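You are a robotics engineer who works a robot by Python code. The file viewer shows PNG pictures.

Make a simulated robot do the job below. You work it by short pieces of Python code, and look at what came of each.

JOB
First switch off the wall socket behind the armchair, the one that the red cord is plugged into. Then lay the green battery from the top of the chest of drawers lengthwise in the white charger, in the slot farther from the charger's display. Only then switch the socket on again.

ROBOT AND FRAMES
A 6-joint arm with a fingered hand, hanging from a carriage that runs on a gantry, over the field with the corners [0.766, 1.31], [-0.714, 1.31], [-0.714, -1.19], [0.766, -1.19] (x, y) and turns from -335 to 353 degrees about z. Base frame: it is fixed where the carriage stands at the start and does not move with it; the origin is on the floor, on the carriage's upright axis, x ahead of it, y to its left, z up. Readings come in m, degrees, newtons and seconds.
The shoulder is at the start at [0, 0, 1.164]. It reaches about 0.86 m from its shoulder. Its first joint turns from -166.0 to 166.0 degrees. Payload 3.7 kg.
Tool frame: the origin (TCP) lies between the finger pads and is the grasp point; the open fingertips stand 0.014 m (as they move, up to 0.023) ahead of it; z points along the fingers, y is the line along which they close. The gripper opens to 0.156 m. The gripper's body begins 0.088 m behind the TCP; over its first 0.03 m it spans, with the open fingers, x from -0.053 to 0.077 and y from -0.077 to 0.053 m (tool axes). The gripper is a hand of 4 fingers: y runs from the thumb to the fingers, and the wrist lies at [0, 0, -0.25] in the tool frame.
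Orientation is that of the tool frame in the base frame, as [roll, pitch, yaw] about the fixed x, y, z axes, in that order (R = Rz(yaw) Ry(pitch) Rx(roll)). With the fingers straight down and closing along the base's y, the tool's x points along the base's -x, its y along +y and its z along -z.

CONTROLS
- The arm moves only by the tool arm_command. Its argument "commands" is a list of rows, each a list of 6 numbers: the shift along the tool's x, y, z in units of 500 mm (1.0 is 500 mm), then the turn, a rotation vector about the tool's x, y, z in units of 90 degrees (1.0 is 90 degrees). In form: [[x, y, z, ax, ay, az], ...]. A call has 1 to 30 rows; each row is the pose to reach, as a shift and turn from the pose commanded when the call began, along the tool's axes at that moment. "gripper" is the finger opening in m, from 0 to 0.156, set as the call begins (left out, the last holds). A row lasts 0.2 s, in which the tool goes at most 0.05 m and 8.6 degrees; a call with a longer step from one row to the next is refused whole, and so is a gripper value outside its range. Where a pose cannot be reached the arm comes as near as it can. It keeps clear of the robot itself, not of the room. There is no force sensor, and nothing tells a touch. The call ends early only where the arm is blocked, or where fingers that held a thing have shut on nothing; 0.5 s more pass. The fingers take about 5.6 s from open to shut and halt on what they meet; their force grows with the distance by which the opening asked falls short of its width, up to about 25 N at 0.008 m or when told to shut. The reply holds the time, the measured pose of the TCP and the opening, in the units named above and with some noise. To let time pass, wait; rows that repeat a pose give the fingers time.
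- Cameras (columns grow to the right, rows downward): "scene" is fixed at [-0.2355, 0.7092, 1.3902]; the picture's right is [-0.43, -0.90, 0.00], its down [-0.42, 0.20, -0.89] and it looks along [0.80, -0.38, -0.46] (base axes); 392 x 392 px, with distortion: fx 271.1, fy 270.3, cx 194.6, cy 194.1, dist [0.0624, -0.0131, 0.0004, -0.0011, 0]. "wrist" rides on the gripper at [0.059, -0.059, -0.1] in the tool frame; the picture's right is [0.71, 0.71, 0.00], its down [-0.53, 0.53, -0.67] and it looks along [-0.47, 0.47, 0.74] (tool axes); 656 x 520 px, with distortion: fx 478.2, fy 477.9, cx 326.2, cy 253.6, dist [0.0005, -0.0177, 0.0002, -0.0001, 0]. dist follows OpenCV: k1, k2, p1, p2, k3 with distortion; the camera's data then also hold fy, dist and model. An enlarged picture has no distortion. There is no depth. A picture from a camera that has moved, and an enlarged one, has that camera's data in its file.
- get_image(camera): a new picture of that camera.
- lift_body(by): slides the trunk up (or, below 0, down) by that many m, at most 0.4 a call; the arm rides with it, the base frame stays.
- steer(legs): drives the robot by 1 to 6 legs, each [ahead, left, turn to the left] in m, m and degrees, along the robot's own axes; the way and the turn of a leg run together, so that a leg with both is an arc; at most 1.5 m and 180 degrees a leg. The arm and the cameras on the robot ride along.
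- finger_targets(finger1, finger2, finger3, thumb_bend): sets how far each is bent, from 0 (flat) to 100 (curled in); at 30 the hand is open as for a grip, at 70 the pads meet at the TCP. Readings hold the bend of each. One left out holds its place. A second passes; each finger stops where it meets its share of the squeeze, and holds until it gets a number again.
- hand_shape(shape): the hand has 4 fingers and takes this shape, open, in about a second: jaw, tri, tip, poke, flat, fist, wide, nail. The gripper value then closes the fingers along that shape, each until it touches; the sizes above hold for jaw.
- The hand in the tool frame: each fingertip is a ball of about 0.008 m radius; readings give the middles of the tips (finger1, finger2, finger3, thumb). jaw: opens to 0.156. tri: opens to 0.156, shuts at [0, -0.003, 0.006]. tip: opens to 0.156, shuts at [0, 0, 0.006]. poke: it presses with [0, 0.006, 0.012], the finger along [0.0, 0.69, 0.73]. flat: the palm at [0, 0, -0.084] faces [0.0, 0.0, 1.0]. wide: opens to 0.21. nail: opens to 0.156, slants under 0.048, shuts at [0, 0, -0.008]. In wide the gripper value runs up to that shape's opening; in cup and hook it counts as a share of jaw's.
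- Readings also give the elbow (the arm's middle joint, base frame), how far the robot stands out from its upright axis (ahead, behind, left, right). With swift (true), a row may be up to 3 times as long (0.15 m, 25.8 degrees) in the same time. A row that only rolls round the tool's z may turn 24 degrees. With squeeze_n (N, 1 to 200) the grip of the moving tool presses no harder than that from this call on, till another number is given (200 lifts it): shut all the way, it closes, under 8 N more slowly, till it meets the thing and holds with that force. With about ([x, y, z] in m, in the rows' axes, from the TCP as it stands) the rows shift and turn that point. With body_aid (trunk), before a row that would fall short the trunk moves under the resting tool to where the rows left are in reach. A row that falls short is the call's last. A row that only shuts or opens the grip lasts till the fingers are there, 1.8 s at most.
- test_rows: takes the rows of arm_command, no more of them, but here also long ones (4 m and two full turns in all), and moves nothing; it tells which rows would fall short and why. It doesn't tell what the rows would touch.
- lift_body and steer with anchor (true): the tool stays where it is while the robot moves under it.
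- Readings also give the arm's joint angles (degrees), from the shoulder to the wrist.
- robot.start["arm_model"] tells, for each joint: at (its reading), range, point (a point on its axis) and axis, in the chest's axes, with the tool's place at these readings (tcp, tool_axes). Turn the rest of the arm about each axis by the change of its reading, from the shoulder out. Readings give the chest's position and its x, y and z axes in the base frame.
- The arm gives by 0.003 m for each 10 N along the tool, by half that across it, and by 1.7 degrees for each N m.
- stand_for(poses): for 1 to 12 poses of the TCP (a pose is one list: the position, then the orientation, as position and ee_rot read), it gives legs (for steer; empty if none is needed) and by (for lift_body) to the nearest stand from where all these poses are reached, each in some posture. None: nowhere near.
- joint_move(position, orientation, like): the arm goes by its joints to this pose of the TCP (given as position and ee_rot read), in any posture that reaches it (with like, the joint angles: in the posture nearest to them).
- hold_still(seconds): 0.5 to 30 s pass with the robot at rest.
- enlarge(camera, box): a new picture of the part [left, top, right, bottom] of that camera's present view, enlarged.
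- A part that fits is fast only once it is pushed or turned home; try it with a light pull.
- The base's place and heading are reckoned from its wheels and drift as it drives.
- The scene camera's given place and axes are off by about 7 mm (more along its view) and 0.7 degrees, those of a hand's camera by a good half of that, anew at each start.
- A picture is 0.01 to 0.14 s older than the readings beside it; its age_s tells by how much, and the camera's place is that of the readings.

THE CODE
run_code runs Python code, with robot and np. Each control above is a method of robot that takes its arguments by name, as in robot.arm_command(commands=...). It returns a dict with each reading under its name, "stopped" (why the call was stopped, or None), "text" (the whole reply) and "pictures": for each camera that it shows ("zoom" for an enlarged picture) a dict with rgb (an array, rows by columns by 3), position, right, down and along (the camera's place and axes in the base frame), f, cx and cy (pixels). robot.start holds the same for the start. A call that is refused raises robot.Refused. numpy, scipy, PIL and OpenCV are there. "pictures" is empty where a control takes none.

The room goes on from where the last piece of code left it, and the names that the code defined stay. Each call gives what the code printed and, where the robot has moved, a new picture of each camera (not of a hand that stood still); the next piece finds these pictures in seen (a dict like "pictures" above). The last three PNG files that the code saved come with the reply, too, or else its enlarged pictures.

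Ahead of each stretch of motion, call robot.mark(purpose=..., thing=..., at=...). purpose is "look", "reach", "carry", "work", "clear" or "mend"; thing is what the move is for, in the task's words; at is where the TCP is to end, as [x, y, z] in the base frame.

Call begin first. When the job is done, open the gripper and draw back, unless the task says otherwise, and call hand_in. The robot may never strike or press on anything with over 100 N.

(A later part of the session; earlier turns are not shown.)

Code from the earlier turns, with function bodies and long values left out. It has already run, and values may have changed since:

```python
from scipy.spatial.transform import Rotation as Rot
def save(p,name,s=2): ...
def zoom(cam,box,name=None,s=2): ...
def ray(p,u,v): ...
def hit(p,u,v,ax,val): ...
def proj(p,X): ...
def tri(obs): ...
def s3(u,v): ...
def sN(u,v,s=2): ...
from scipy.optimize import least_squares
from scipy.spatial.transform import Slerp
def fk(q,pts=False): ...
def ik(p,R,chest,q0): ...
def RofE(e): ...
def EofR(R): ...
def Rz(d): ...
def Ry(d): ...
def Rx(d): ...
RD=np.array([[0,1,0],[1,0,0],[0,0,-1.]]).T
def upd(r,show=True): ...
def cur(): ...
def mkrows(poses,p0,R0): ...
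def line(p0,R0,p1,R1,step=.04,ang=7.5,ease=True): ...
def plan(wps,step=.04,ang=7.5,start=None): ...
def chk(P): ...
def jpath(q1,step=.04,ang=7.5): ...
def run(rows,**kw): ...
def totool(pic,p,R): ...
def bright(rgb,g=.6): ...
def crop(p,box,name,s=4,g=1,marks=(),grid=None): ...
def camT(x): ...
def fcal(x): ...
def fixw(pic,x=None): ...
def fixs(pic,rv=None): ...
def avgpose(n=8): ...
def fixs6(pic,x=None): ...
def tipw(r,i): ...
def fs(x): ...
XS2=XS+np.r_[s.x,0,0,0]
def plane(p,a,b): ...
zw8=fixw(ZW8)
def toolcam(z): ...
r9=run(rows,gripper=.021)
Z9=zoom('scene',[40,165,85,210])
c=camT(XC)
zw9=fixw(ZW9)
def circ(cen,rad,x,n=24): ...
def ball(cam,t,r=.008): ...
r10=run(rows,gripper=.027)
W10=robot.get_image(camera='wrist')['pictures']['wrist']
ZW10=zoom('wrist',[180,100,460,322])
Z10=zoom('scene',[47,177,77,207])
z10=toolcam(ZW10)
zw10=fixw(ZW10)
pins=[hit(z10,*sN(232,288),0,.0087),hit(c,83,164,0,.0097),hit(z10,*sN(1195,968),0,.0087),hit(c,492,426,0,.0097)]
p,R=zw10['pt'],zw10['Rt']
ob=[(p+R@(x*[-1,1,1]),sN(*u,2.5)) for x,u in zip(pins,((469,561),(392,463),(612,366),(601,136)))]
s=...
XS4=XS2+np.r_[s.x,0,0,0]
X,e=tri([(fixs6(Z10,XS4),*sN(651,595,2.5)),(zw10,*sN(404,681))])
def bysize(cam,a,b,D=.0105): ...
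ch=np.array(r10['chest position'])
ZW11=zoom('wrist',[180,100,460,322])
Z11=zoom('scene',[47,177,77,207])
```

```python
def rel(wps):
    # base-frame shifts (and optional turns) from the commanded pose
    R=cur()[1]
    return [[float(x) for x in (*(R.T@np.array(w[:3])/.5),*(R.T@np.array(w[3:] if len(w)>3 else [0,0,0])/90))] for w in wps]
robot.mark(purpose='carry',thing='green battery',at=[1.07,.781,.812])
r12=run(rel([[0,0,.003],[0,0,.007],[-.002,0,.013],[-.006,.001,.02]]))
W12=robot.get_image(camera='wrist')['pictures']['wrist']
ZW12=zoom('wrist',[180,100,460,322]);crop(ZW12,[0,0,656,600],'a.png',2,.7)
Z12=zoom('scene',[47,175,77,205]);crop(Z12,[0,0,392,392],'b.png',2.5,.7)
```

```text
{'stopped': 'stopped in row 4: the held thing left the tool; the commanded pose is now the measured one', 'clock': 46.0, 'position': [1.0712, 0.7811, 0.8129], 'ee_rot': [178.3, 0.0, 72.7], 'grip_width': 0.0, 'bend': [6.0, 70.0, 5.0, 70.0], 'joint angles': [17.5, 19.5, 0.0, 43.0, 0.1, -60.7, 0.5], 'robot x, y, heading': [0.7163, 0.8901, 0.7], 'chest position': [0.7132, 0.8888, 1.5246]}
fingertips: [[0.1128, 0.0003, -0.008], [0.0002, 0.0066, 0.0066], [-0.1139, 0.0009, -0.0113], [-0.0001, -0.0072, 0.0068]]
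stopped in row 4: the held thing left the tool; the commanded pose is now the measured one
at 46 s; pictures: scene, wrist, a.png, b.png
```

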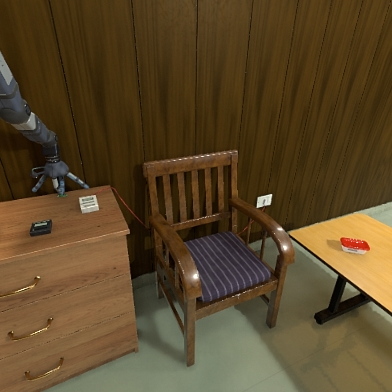

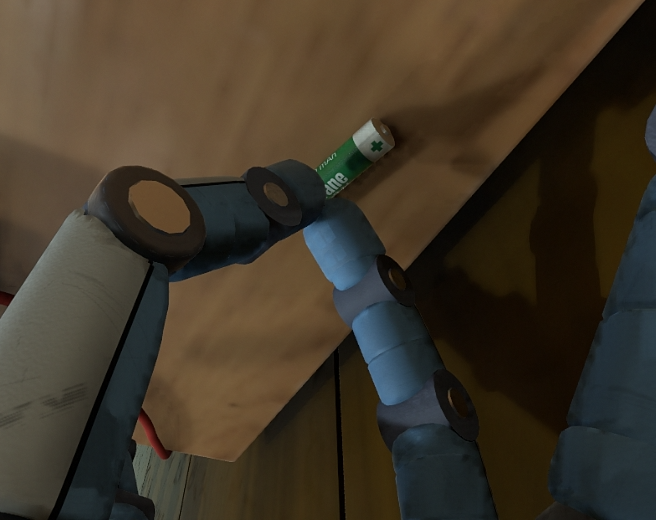

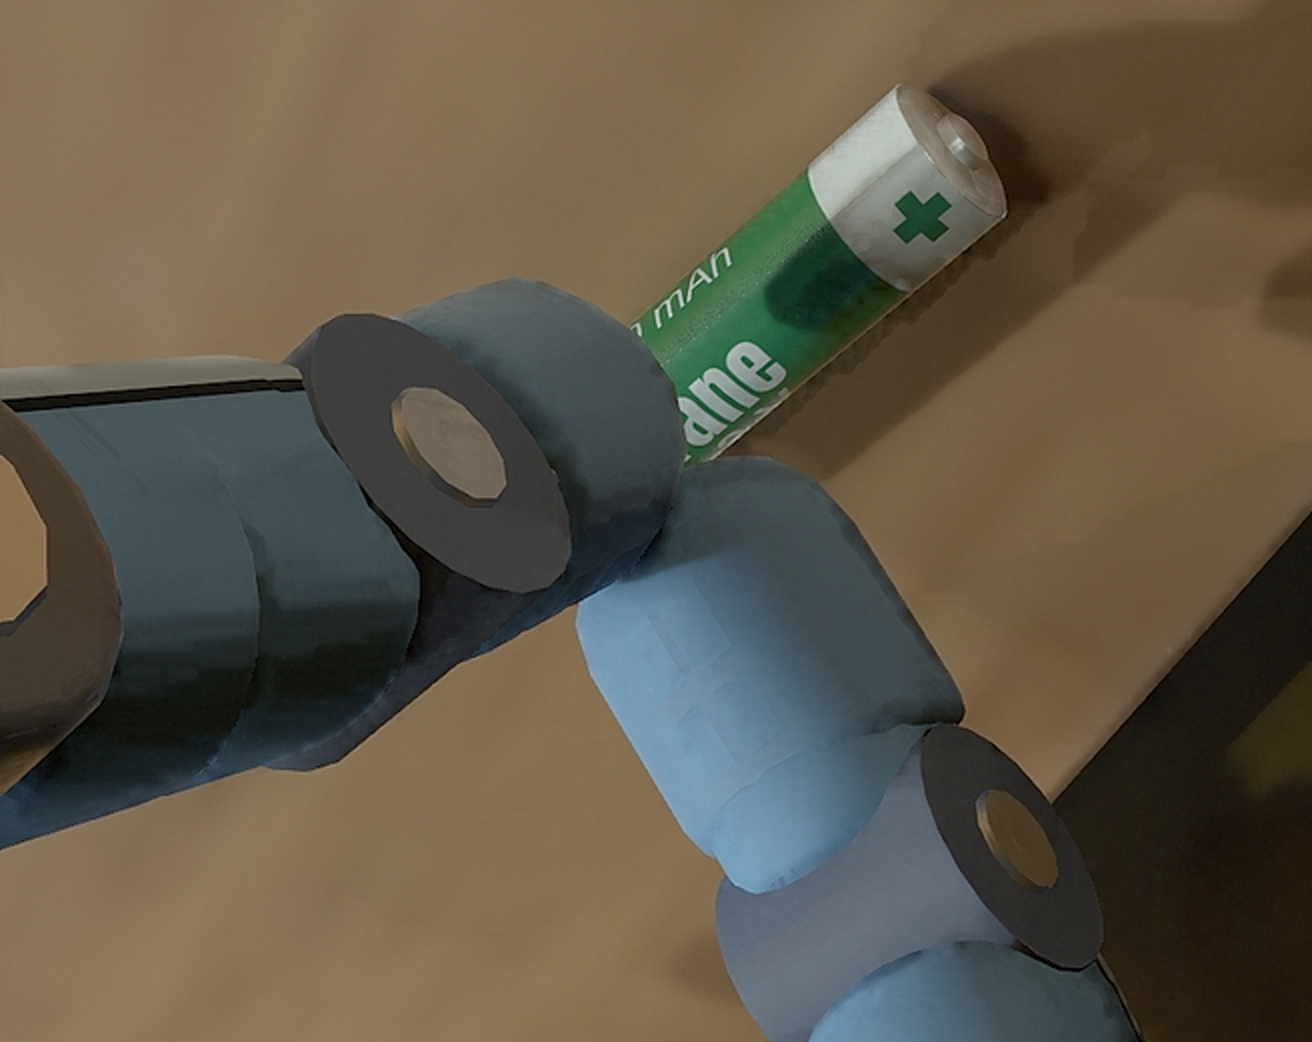

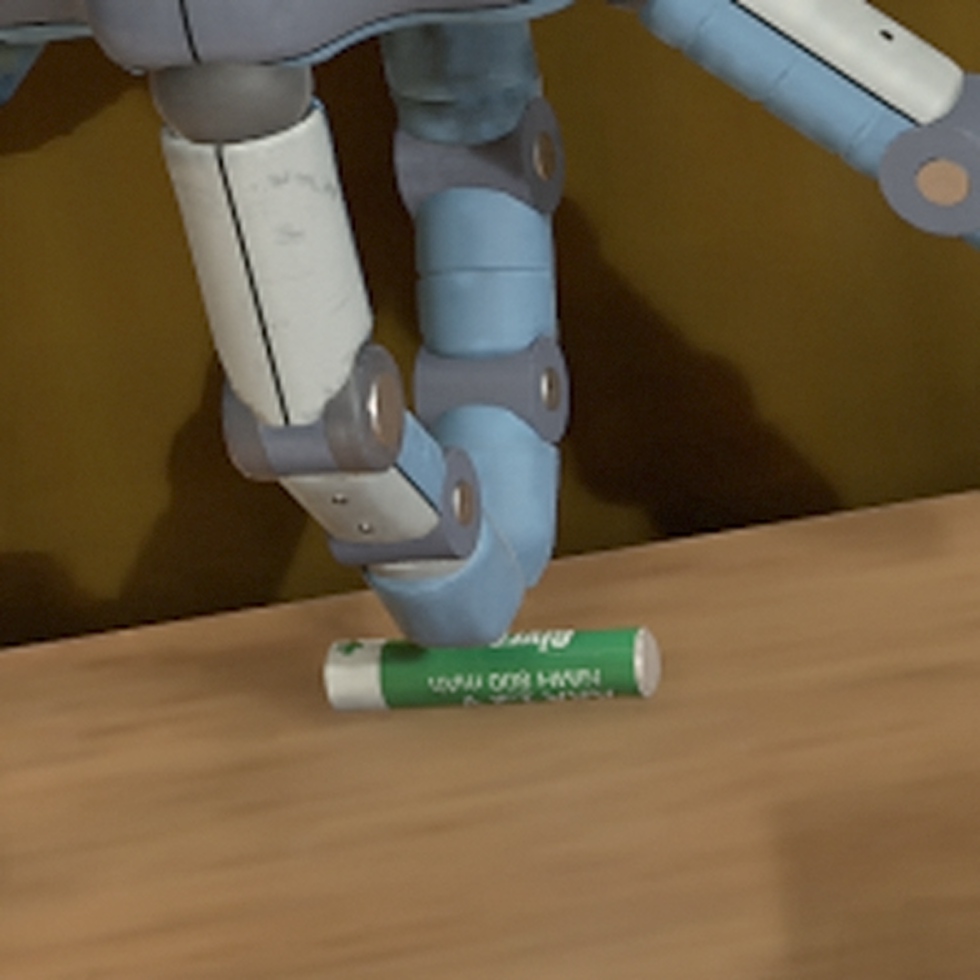

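```python
zw12=fixw(ZW12);print(zw12['pt'])
a=hit(zw12,*sN(952,150),2,.7853);b=hit(fixs6(Z12,XS4),*sN(647,662,2.5),2,.7853);print(a,b,(a+b)/2,np.degrees(np.arctan2(*(a-b)[[1,0]])))
d=hit(zw12,*sN(1005,215),2,.788)-hit(zw12,*sN(712,459),2,.788);print(np.degrees(np.arctan2(d[1],d[0])))
z12=toolcam(ZW12);z11=toolcam(ZW11)
print('shut pins',hit(z12,*sN(454,443),0,.0087),hit(z12,*sN(1021,838),0,.0087))
print('grip pins',hit(z11,*sN(384,393),0,.0087),hit(z11,*sN(1074,873),0,.0087))
```

```text
[1.0701 0.7793 0.8102]
[1.08   0.8012 0.7853] [1.0683 0.7614 0.7853] [1.0741 0.7813 0.7853] 73.53999982295078
73.27754326388242
shut pins [ 0.0087 -0.0206 -0.0133] [ 0.0087  0.0212 -0.0098]
grip pins [ 0.0087 -0.0248 -0.0136] [ 0.0087  0.0261 -0.0092]
at 46 s; pictures: none, as the robot has not moved
```

```python
R=zw12['Rt'];print(EofR(R))
pins=[hit(z12,*sN(454,443),0,.0087),hit(c,160,207,0,.0097),hit(z12,*sN(1021,838),0,.0087),hit(c,458.5,402,0,.0097)]
def f(p):
    res=[(proj(fixs6(Z12,XS4),p+R@(x*[-1,1,1]))-sN(*u,2.5))/2.5 for x,u in zip(pins,((461,497),(381,402),(549,388),(545,156)))]
    res+=[(proj(c,R.T@(np.array([1.1217,.5631,.78])-p))-[234,461.5])/1.5]
    return np.concatenate(res)
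s=least_squares(f,zw12['pt']);print(s.x,s.fun)
print(robot.test_rows(commands=[[0,0,0,0,0,0]])['text'])
print(hit(fixw(W10),222,489,2,.78),hit(fixw(W10),656,22,2,.78),hit(fixw(W12),234,461.5,2,.78),hit(fixw(W12),645,0,2,.78))
```

```text
[178.2445   0.0989  72.6765]
[1.0699 0.7811 0.8117] [ 0.2169  0.36    0.1606  0.0534  0.1419 -0.0322 -0.531  -0.3631 -0.0166
 -0.0283]
every row is in reach
fingertips at the last pose, as now bent (base frame): [[1.104, 0.888, 0.82], [1.077, 0.779, 0.805], [1.037, 0.672, 0.823], [1.064, 0.783, 0.805]]
[1.1215 0.5655 0.78  ] [1.1217 0.8576 0.78  ] [1.1209 0.5647 0.78  ] [1.1208 0.8597 0.78  ]
at 46 s; pictures: scene, wrist
```

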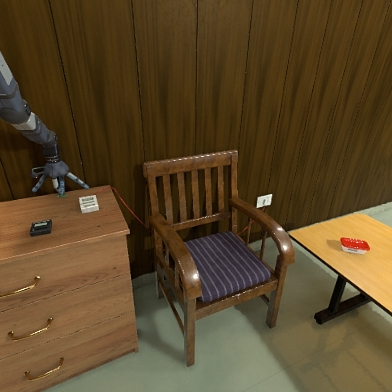

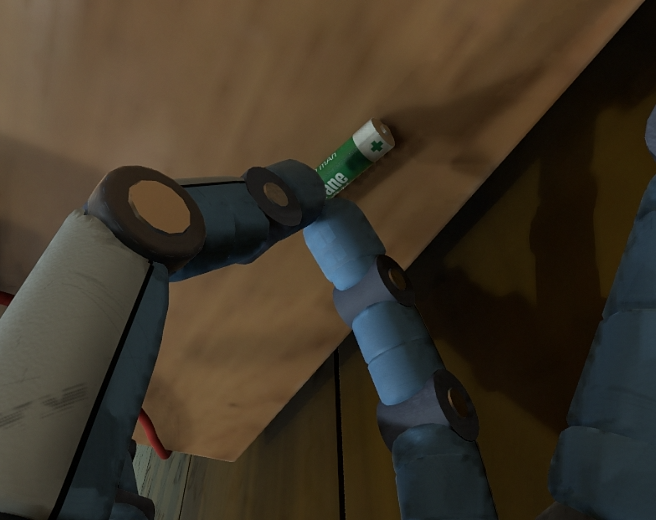

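```python
robot.mark(purpose='mend',thing='green battery',at=[1.035,.793,.7955])
u=np.array([-.957,.29,0]);d0=np.array([.0035,0,-.016])
w=[[.002,0,-.001],[.0035,0,-.003],[.0035,0,-.006],[.0035,0,-.011],d0]+[d0+u*k for k in (.004,.008,.012,.016,.020)]
r13=run(rel(w),gripper=.024)
W13=robot.get_image(camera='wrist')['pictures']['wrist']
ZW13=zoom('wrist',[180,100,460,322]);crop(ZW13,[0,0,656,600],'a.png',2,.7)
Z13=zoom('scene',[44,180,74,210]);crop(Z13,[0,0,392,392],'b.png',2.5,.7)
```

```text
{'stopped': None, 'clock': 48.5, 'position': [1.0558, 0.7854, 0.796], 'ee_rot': [178.3, 0.0, 72.7], 'grip_width': 0.0237, 'bend': [2.0, 64.0, 6.0, 64.0], 'joint angles': [17.5, 18.3, 0.0, 40.7, 0.1, -57.2, 0.6], 'robot x, y, heading': [0.7163, 0.8901, 0.7], 'chest position': [0.7132, 0.8888, 1.5246]}
fingertips: [[0.1154, -0.0002, -0.01], [0.0004, 0.02, 0.0059], [-0.112, 0.0003, -0.009], [0.0, -0.0191, 0.0059]]
at 49 s; pictures: scene, wrist, a.png, b.png
```

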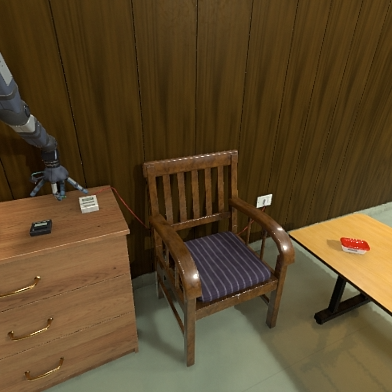

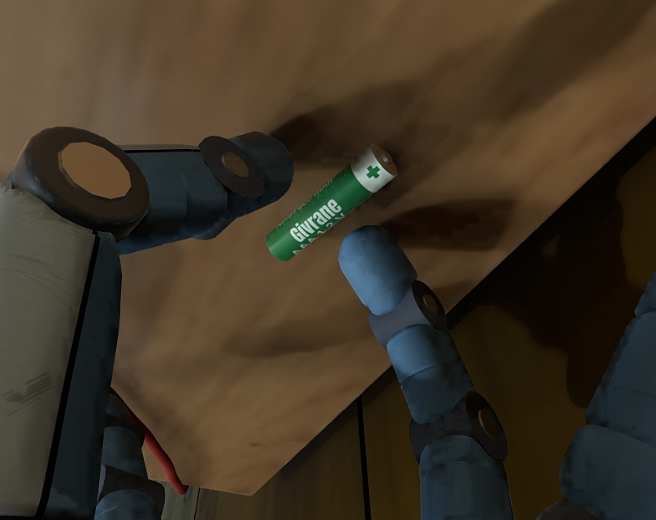

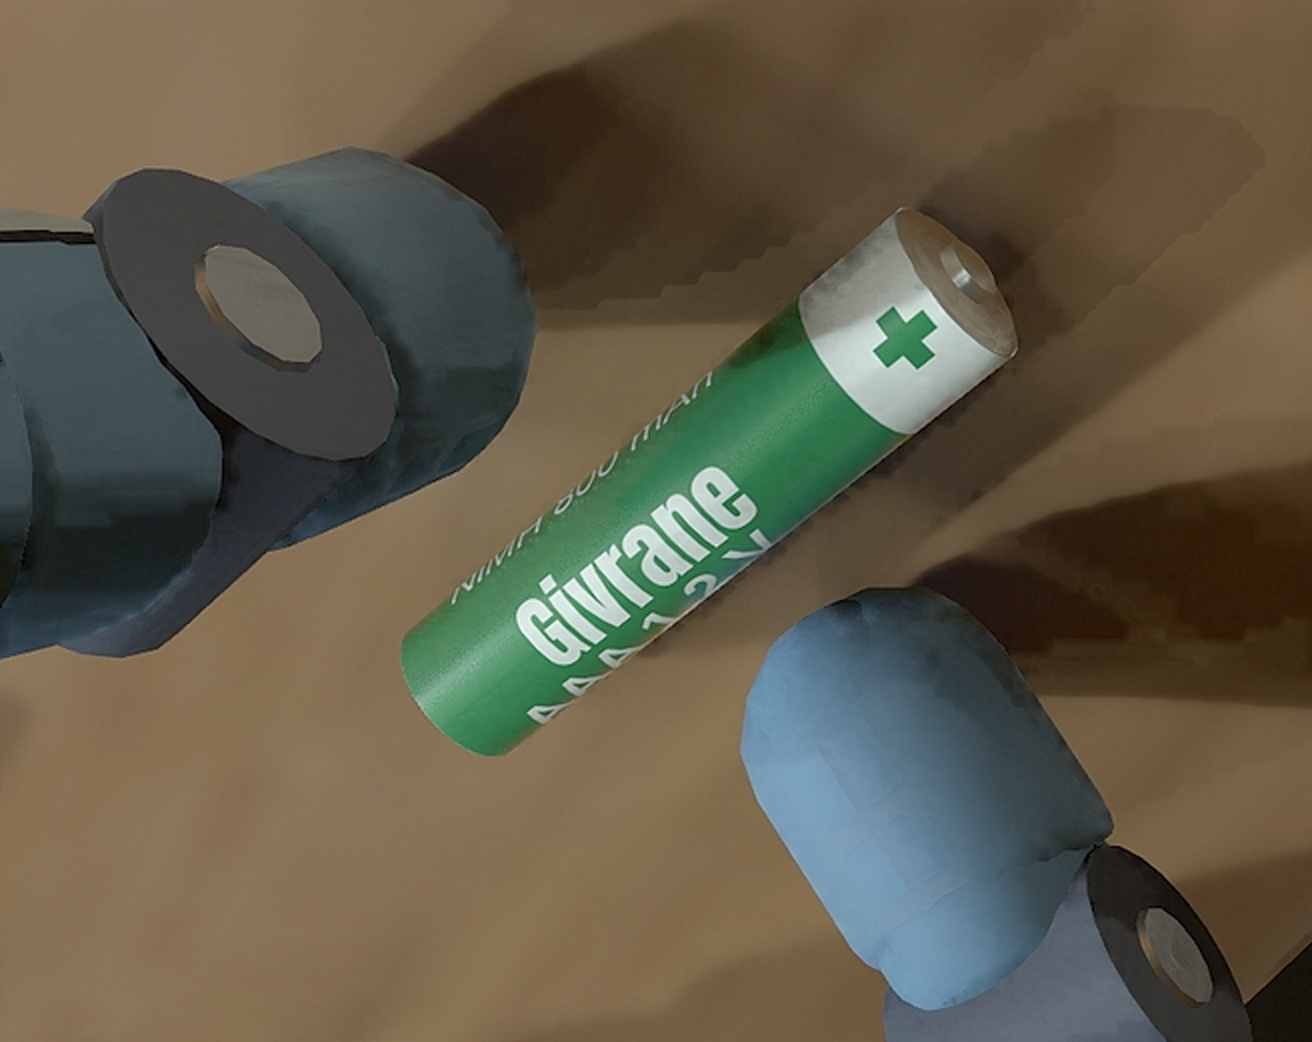

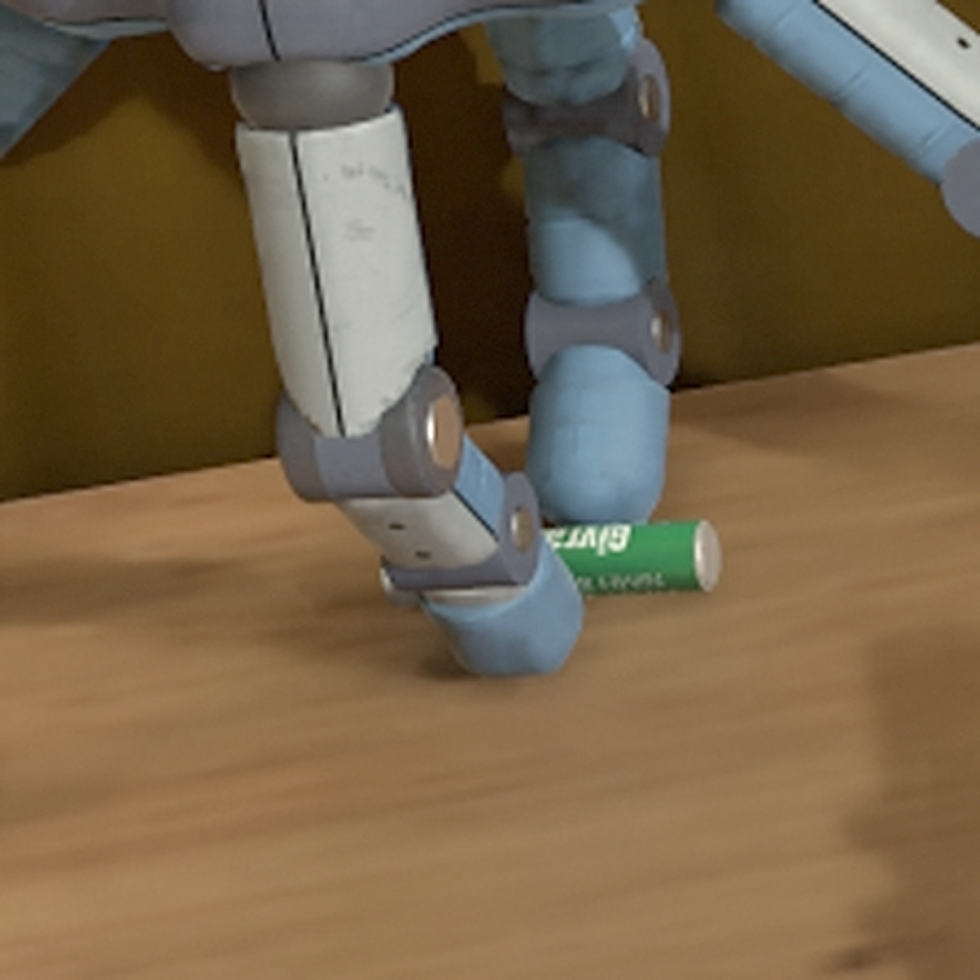

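```python
zw13=fixw(ZW13);print(zw13['pt'])
a=hit(zw13,*sN(958,280),2,.7853);b=hit(zw13,*sN(457,695),2,.7853);B=(a+b)/2;hd=np.degrees(np.arctan2(*(a-b)[[1,0]]));print(a,b,B,hd,hit(fixs6(Z13,XS4),*sN(707,555,2.5),2,.7853))
robot.mark(purpose='mend',thing='green battery',at=[1.032,.792,.823])
run(rel([[0,0,.007],[0,0,.015],[-.010,.003,.023],[-.024,.007,.027]]))
upd(robot.hand_shape(shape='nail'))
Rn=Rz(hd-90)@RD;tgt=[float(B[0]),float(B[1]),.806]
robot.mark(purpose='reach',thing='green battery',at=tgt)
p,R=cur()
P=[]
for i in range(1,13):
    t=i/12;s_=t**2.5
    P.append((p+(np.array(tgt)-p)*s_,Slerp([0,1],Rot.from_matrix([R,Rn]))(t).as_matrix()))
r14=run([[float(x) for x in r] for r in mkrows(P,p,R)],gripper=.022)
W14=robot.get_image(camera='wrist')['pictures']['wrist']
ZW14=zoom('wrist',[170,100,470,338]);crop(ZW14,[0,0,656,600],'a.png',2,.7)
Z14=zoom('scene',[44,175,74,205]);crop(Z14,[0,0,392,392],'b.png',2.5,.7)
```

```text
[1.0557 0.7847 0.7959]
[1.0646 0.8059 0.7853] [1.0522 0.7644 0.7853] [1.0584 0.7852 0.7853] 73.36093280198929 [1.0513 0.7668 0.7853]
{'stopped': None, 'clock': 49.8, 'position': [1.0312, 0.7923, 0.824], 'ee_rot': [178.3, 0.0, 72.7], 'grip_width': 0.0237, 'bend': [2.0, 64.0, 6.0, 64.0], 'joint angles': [17.5, 8.5, 0.0, 62.5, 0.1, -69.1, 0.5], 'robot x, y, heading': [0.7163, 0.8901, 0.7], 'chest position': [0.7132, 0.8888, 1.5246]}
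fingertips: [[0.1154, -0.0002, -0.01], [0.0004, 0.02, 0.0059], [-0.112, 0.0003, -0.009], [0.0, -0.0191, 0.0059]]
{'stopped': None, 'clock': 50.7, 'position': [1.0315, 0.7921, 0.8238], 'ee_rot': [178.3, 0.0, 72.7], 'grip_width': 0.1496, 'bend': [2.0, 31.0, 6.0, 31.0], 'joint angles': [17.5, 8.6, 0.0, 62.3, 0.2, -69.1, 0.5], 'robot x, y, heading': [0.7163, 0.8901, 0.7], 'chest position': [0.7132, 0.8888, 1.5246]}
{'stopped': None, 'clock': 53.7, 'position': [1.0576, 0.7874, 0.8052], 'ee_rot': [179.9, -0.3, 73.2], 'grip_width': 0.0238, 'bend': [4.0, 71.0, 7.0, 57.0], 'joint angles': [17.4, 18.7, 0.0, 42.7, -0.4, -61.2, 0.5], 'robot x, y, heading': [0.7163, 0.8901, 0.7], 'chest position': [0.7131, 0.8888, 1.5246]}
fingertips: [[0.1139, -0.0001, -0.0112], [0.0004, 0.0184, -0.0078], [-0.1109, -0.0004, -0.0083], [0.0003, -0.02, -0.0078]]
at 54 s; pictures: scene, wrist, a.png, b.png
```

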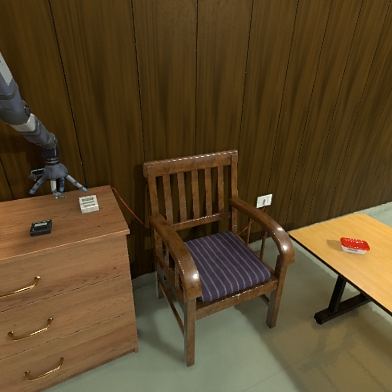

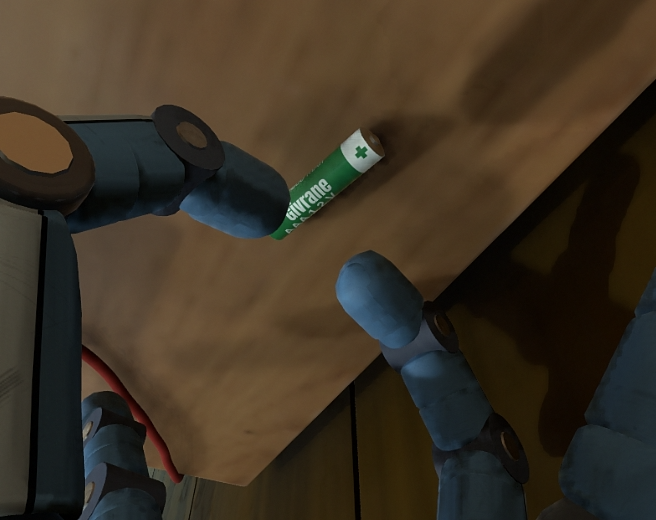

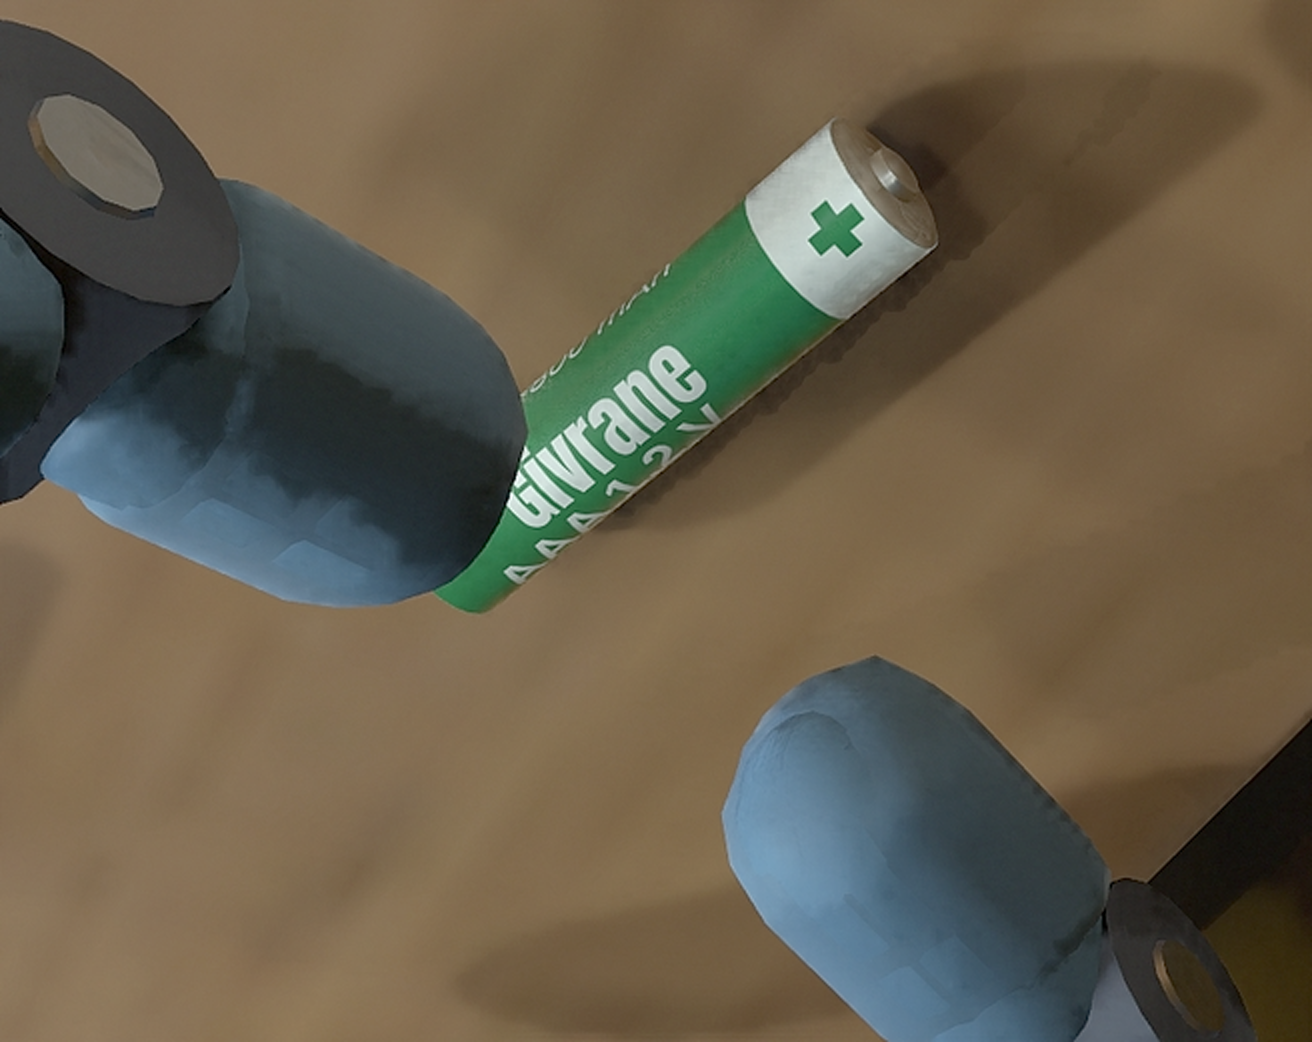

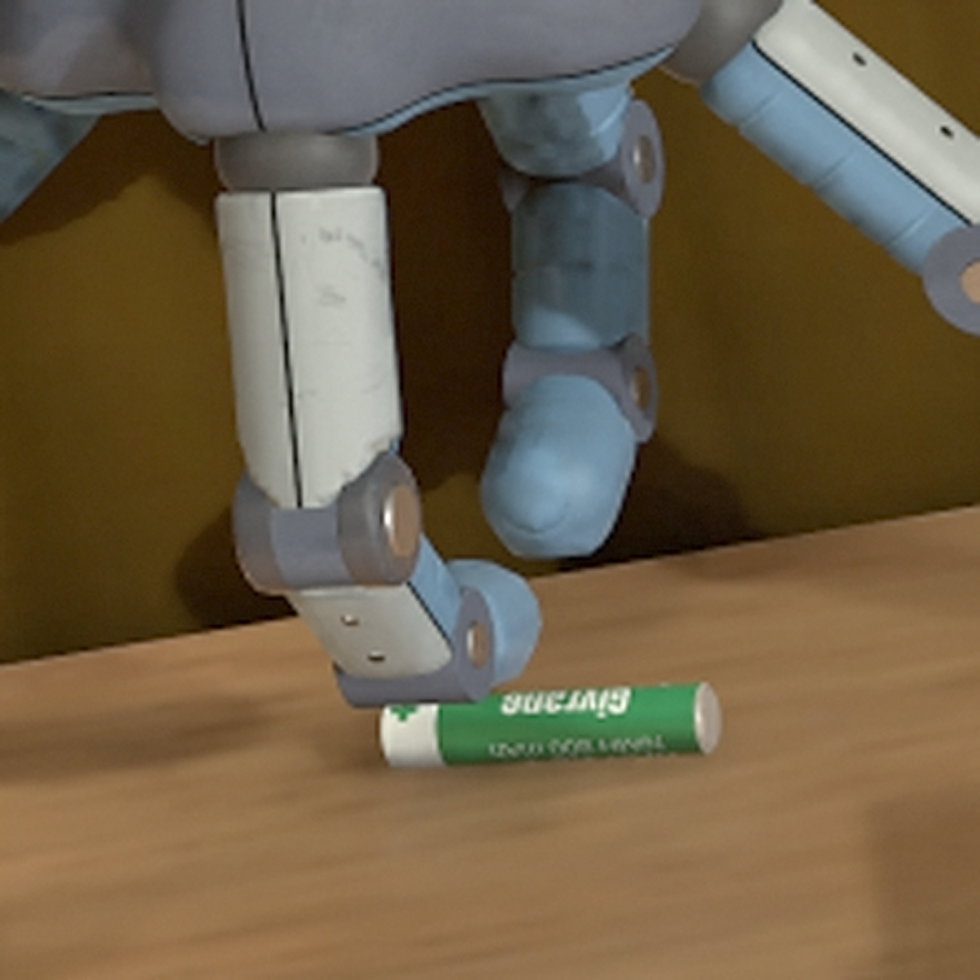

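```python
zw14=fixw(ZW14);z14=toolcam(ZW14);print(zw14['pt'],EofR(zw14['Rt']))
a=hit(z14,*sN(886,182),2,.0204);print('face',a,'pins',hit(z14,*sN(102,152),0,.0087),hit(z14,*sN(1194,986),0,.0087))
assert abs(a[1])<.004 and abs(a[0]-.0215)<.004
robot.mark(purpose='reach',thing='green battery',at=[1.058,.786,.780])
r15=upd(robot.lift_body(by=-.018))
W15=robot.get_image(camera='wrist')['pictures']['wrist']
ZW15=zoom('wrist',[170,100,470,338]);crop(ZW15,[0,0,656,600],'a.png',2,.7)
Z15=zoom('scene',[44,175,94,225]);crop(Z15,[0,0,392,392],'b.png',2.5,.7)
```

```text
[1.0571 0.7867 0.8052] [179.7483  -0.1323  73.1887]
face [0.0212 0.0002 0.0204] pins [ 0.0087 -0.0419 -0.0146] [ 0.0087  0.0398 -0.0148]
{'stopped': None, 'clock': 54.7, 'position': [1.0576, 0.7867, 0.788], 'ee_rot': [179.8, -0.3, 73.2], 'grip_width': 0.0222, 'bend': [5.0, 70.0, 7.0, 58.0], 'joint angles': [17.4, 18.8, 0.0, 42.6, -0.4, -61.1, 0.5], 'robot x, y, heading': [0.7163, 0.8901, 0.7], 'chest position': [0.7131, 0.8898, 1.5055]}
at 55 s; pictures: scene, wrist, a.png, b.png
```

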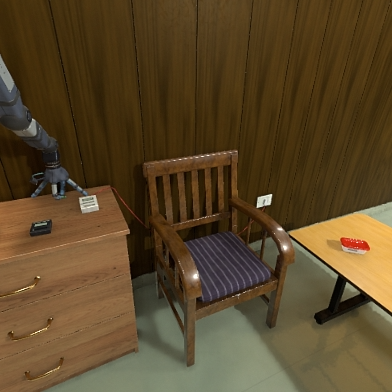

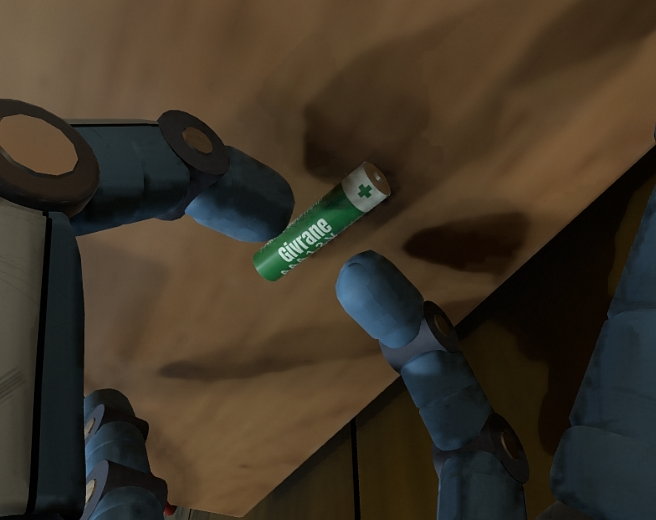

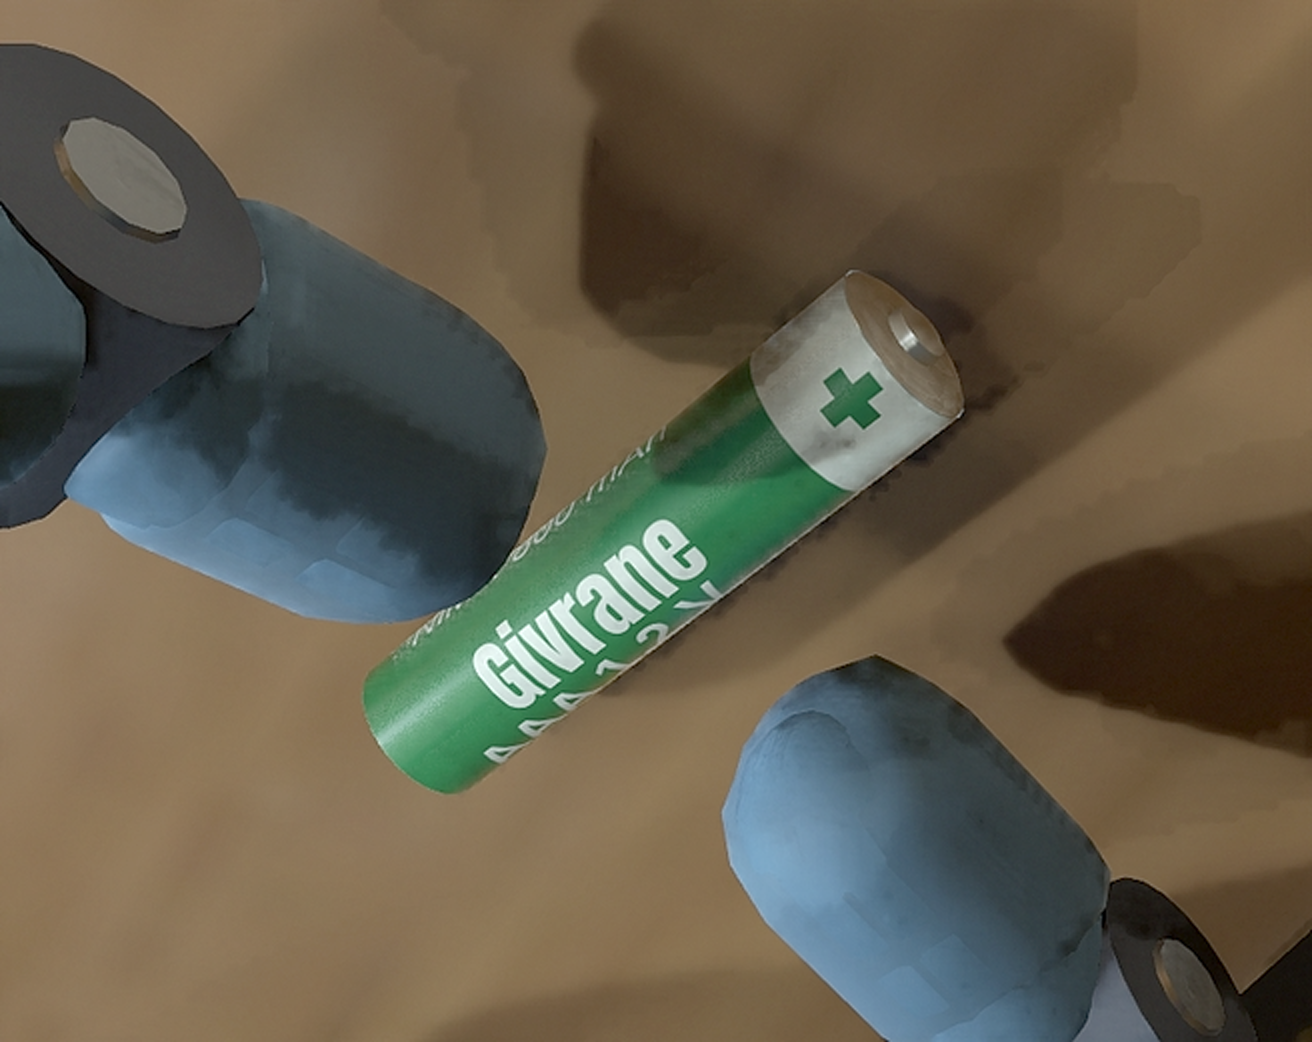

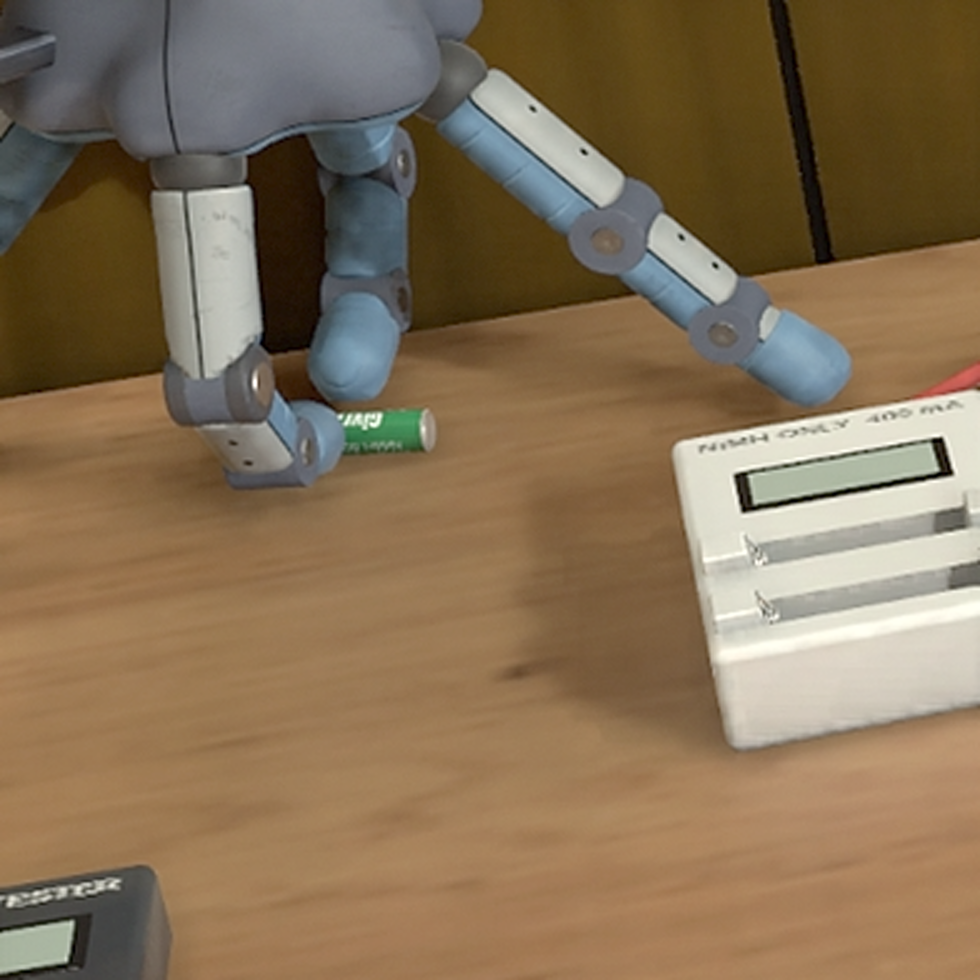

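```python
robot.mark(purpose='reach',thing='green battery',at=[1.058,.786,.779])
r=run([[0,.0003/.5,.004/.5,0,-.4/90,0],[0,.0005/.5,.007/.5,0,-.7/90,0],[0,.0005/.5,.0088/.5,0,-.7/90,0]])
W16a=r['pictures']['wrist']
r16=run([[0,0,0,0,0,0]],gripper=0,squeeze_n=5)
W16=robot.get_image(camera='wrist')['pictures']['wrist']
ZW16=zoom('wrist',[170,100,470,338]);crop(ZW16,[0,0,656,600],'a.png',2,.7)
Z16=zoom('scene',[44,180,74,210]);crop(Z16,[0,0,392,392],'b.png',2.5,.7)
```

```text
{'stopped': None, 'clock': 55.6, 'position': [1.0581, 0.7869, 0.7785], 'ee_rot': [-179.9, 0.6, 73.2], 'grip_width': 0.0222, 'bend': [5.0, 71.0, 7.0, 58.0], 'joint angles': [16.6, 21.2, 0.0, 36.1, 1.1, -57.2, 0.1], 'robot x, y, heading': [0.7163, 0.8901, 0.7], 'chest position': [0.7131, 0.8898, 1.5055]}
fingertips: [[0.1134, -0.0003, -0.0104], [0.0001, 0.0173, -0.0085], [-0.1109, -0.0004, -0.0083], [0.0004, -0.0189, -0.0086]]
Traceback (most recent call last):
  File "code42", line 3, in <module>
    W16a=r['pictures']['wrist']
         ~~~~~~~~~~~~~^^^^^^^^^
KeyError: 'wrist'
at 56 s; pictures: scene, wrist
```

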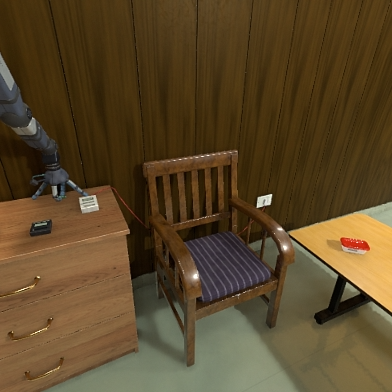

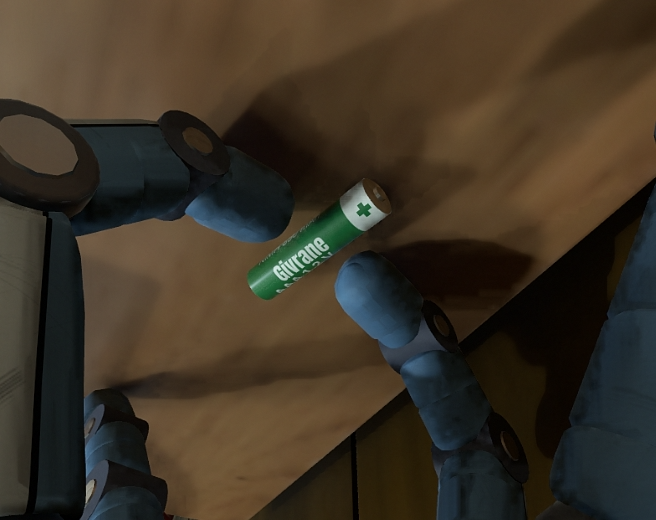

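```python
ZW16a=zoom('wrist',[170,100,470,338]);crop(ZW16a,[0,0,656,600],'a.png',2,.55)
Z16a=zoom('scene',[44,184,74,214]);crop(Z16a,[0,0,392,392],'b.png',2.5,.7)
z=zoom('wrist',[70,340,220,459]);crop(z,[0,0,656,600],'c.png',1,.55)
print(fixw(ZW16a)['pt'])
```

```text
[1.0596 0.7864 0.7806]
at 56 s; pictures: a.png, b.png, c.png
```

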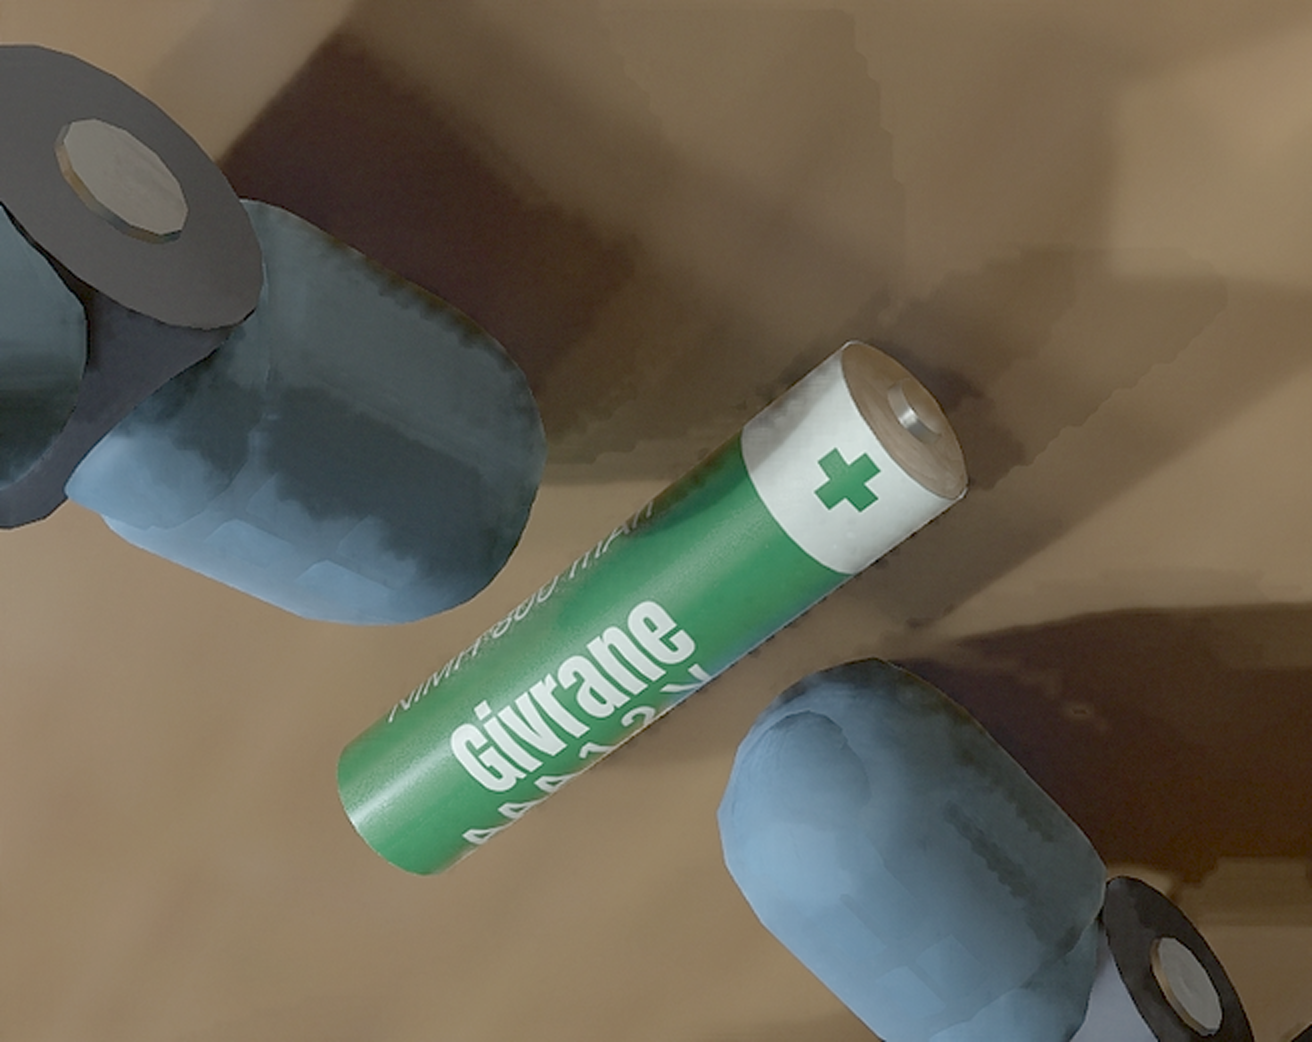

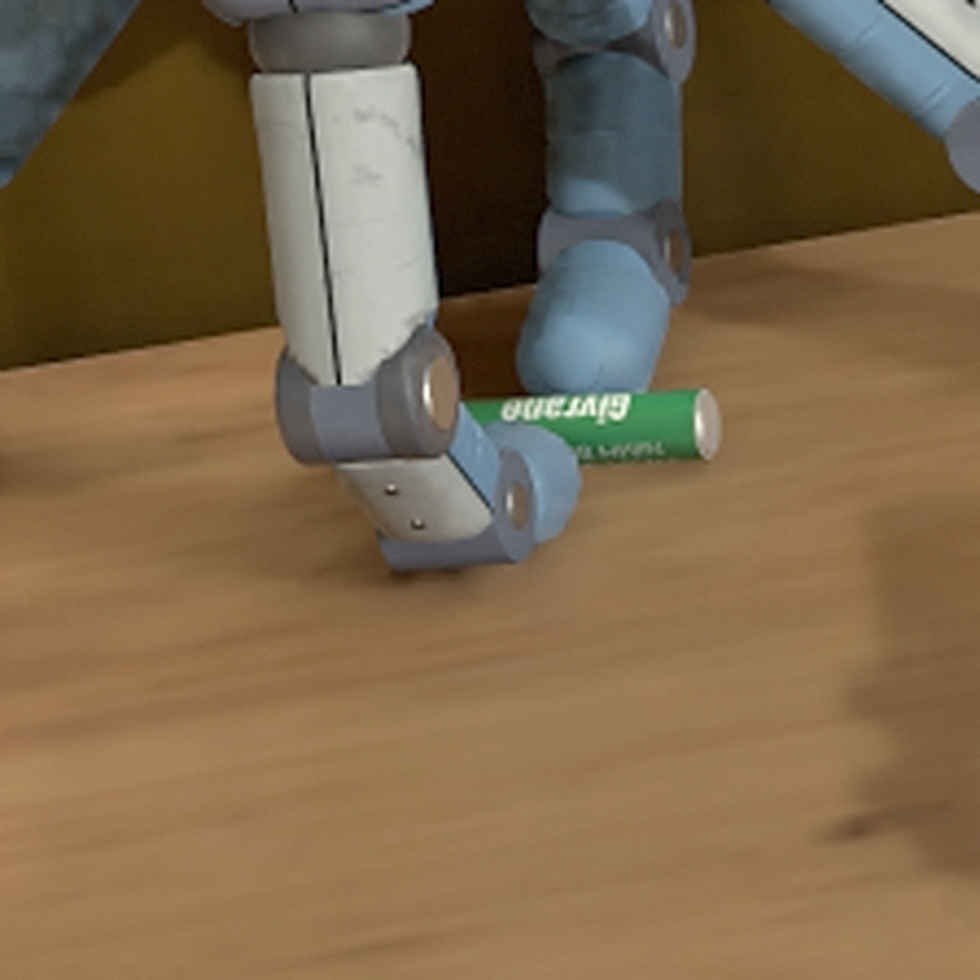

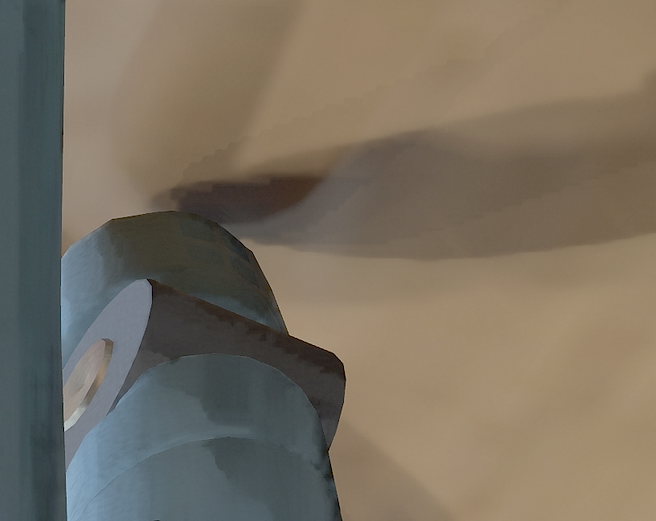

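```python
r16=run([[0,0,0,0,0,0]],gripper=0,squeeze_n=5)
W16=robot.get_image(camera='wrist')['pictures']['wrist']
ZW16=zoom('wrist',[170,100,470,338]);crop(ZW16,[0,0,656,600],'a.png',2,.7)
Z16=zoom('scene',[44,184,74,214]);crop(Z16,[0,0,392,392],'b.png',2.5,.7)
```

```text
{'stopped': None, 'clock': 57.1, 'position': [1.0592, 0.7865, 0.7814], 'ee_rot': [179.9, 0.3, 73.3], 'grip_width': 0.0073, 'bend': [10.0, 74.0, 11.0, 62.0], 'joint angles': [16.9, 21.1, 0.0, 36.4, 0.5, -57.4, 0.3], 'robot x, y, heading': [0.7163, 0.8901, 0.7], 'chest position': [0.7132, 0.8898, 1.5055]}
fingertips: [[0.1089, 0.0004, -0.0061], [0.0004, 0.011, -0.008], [-0.1079, -0.0007, -0.0057], [-0.0002, -0.0115, -0.0084]]
at 57 s; pictures: scene, wrist, a.png, b.png
```

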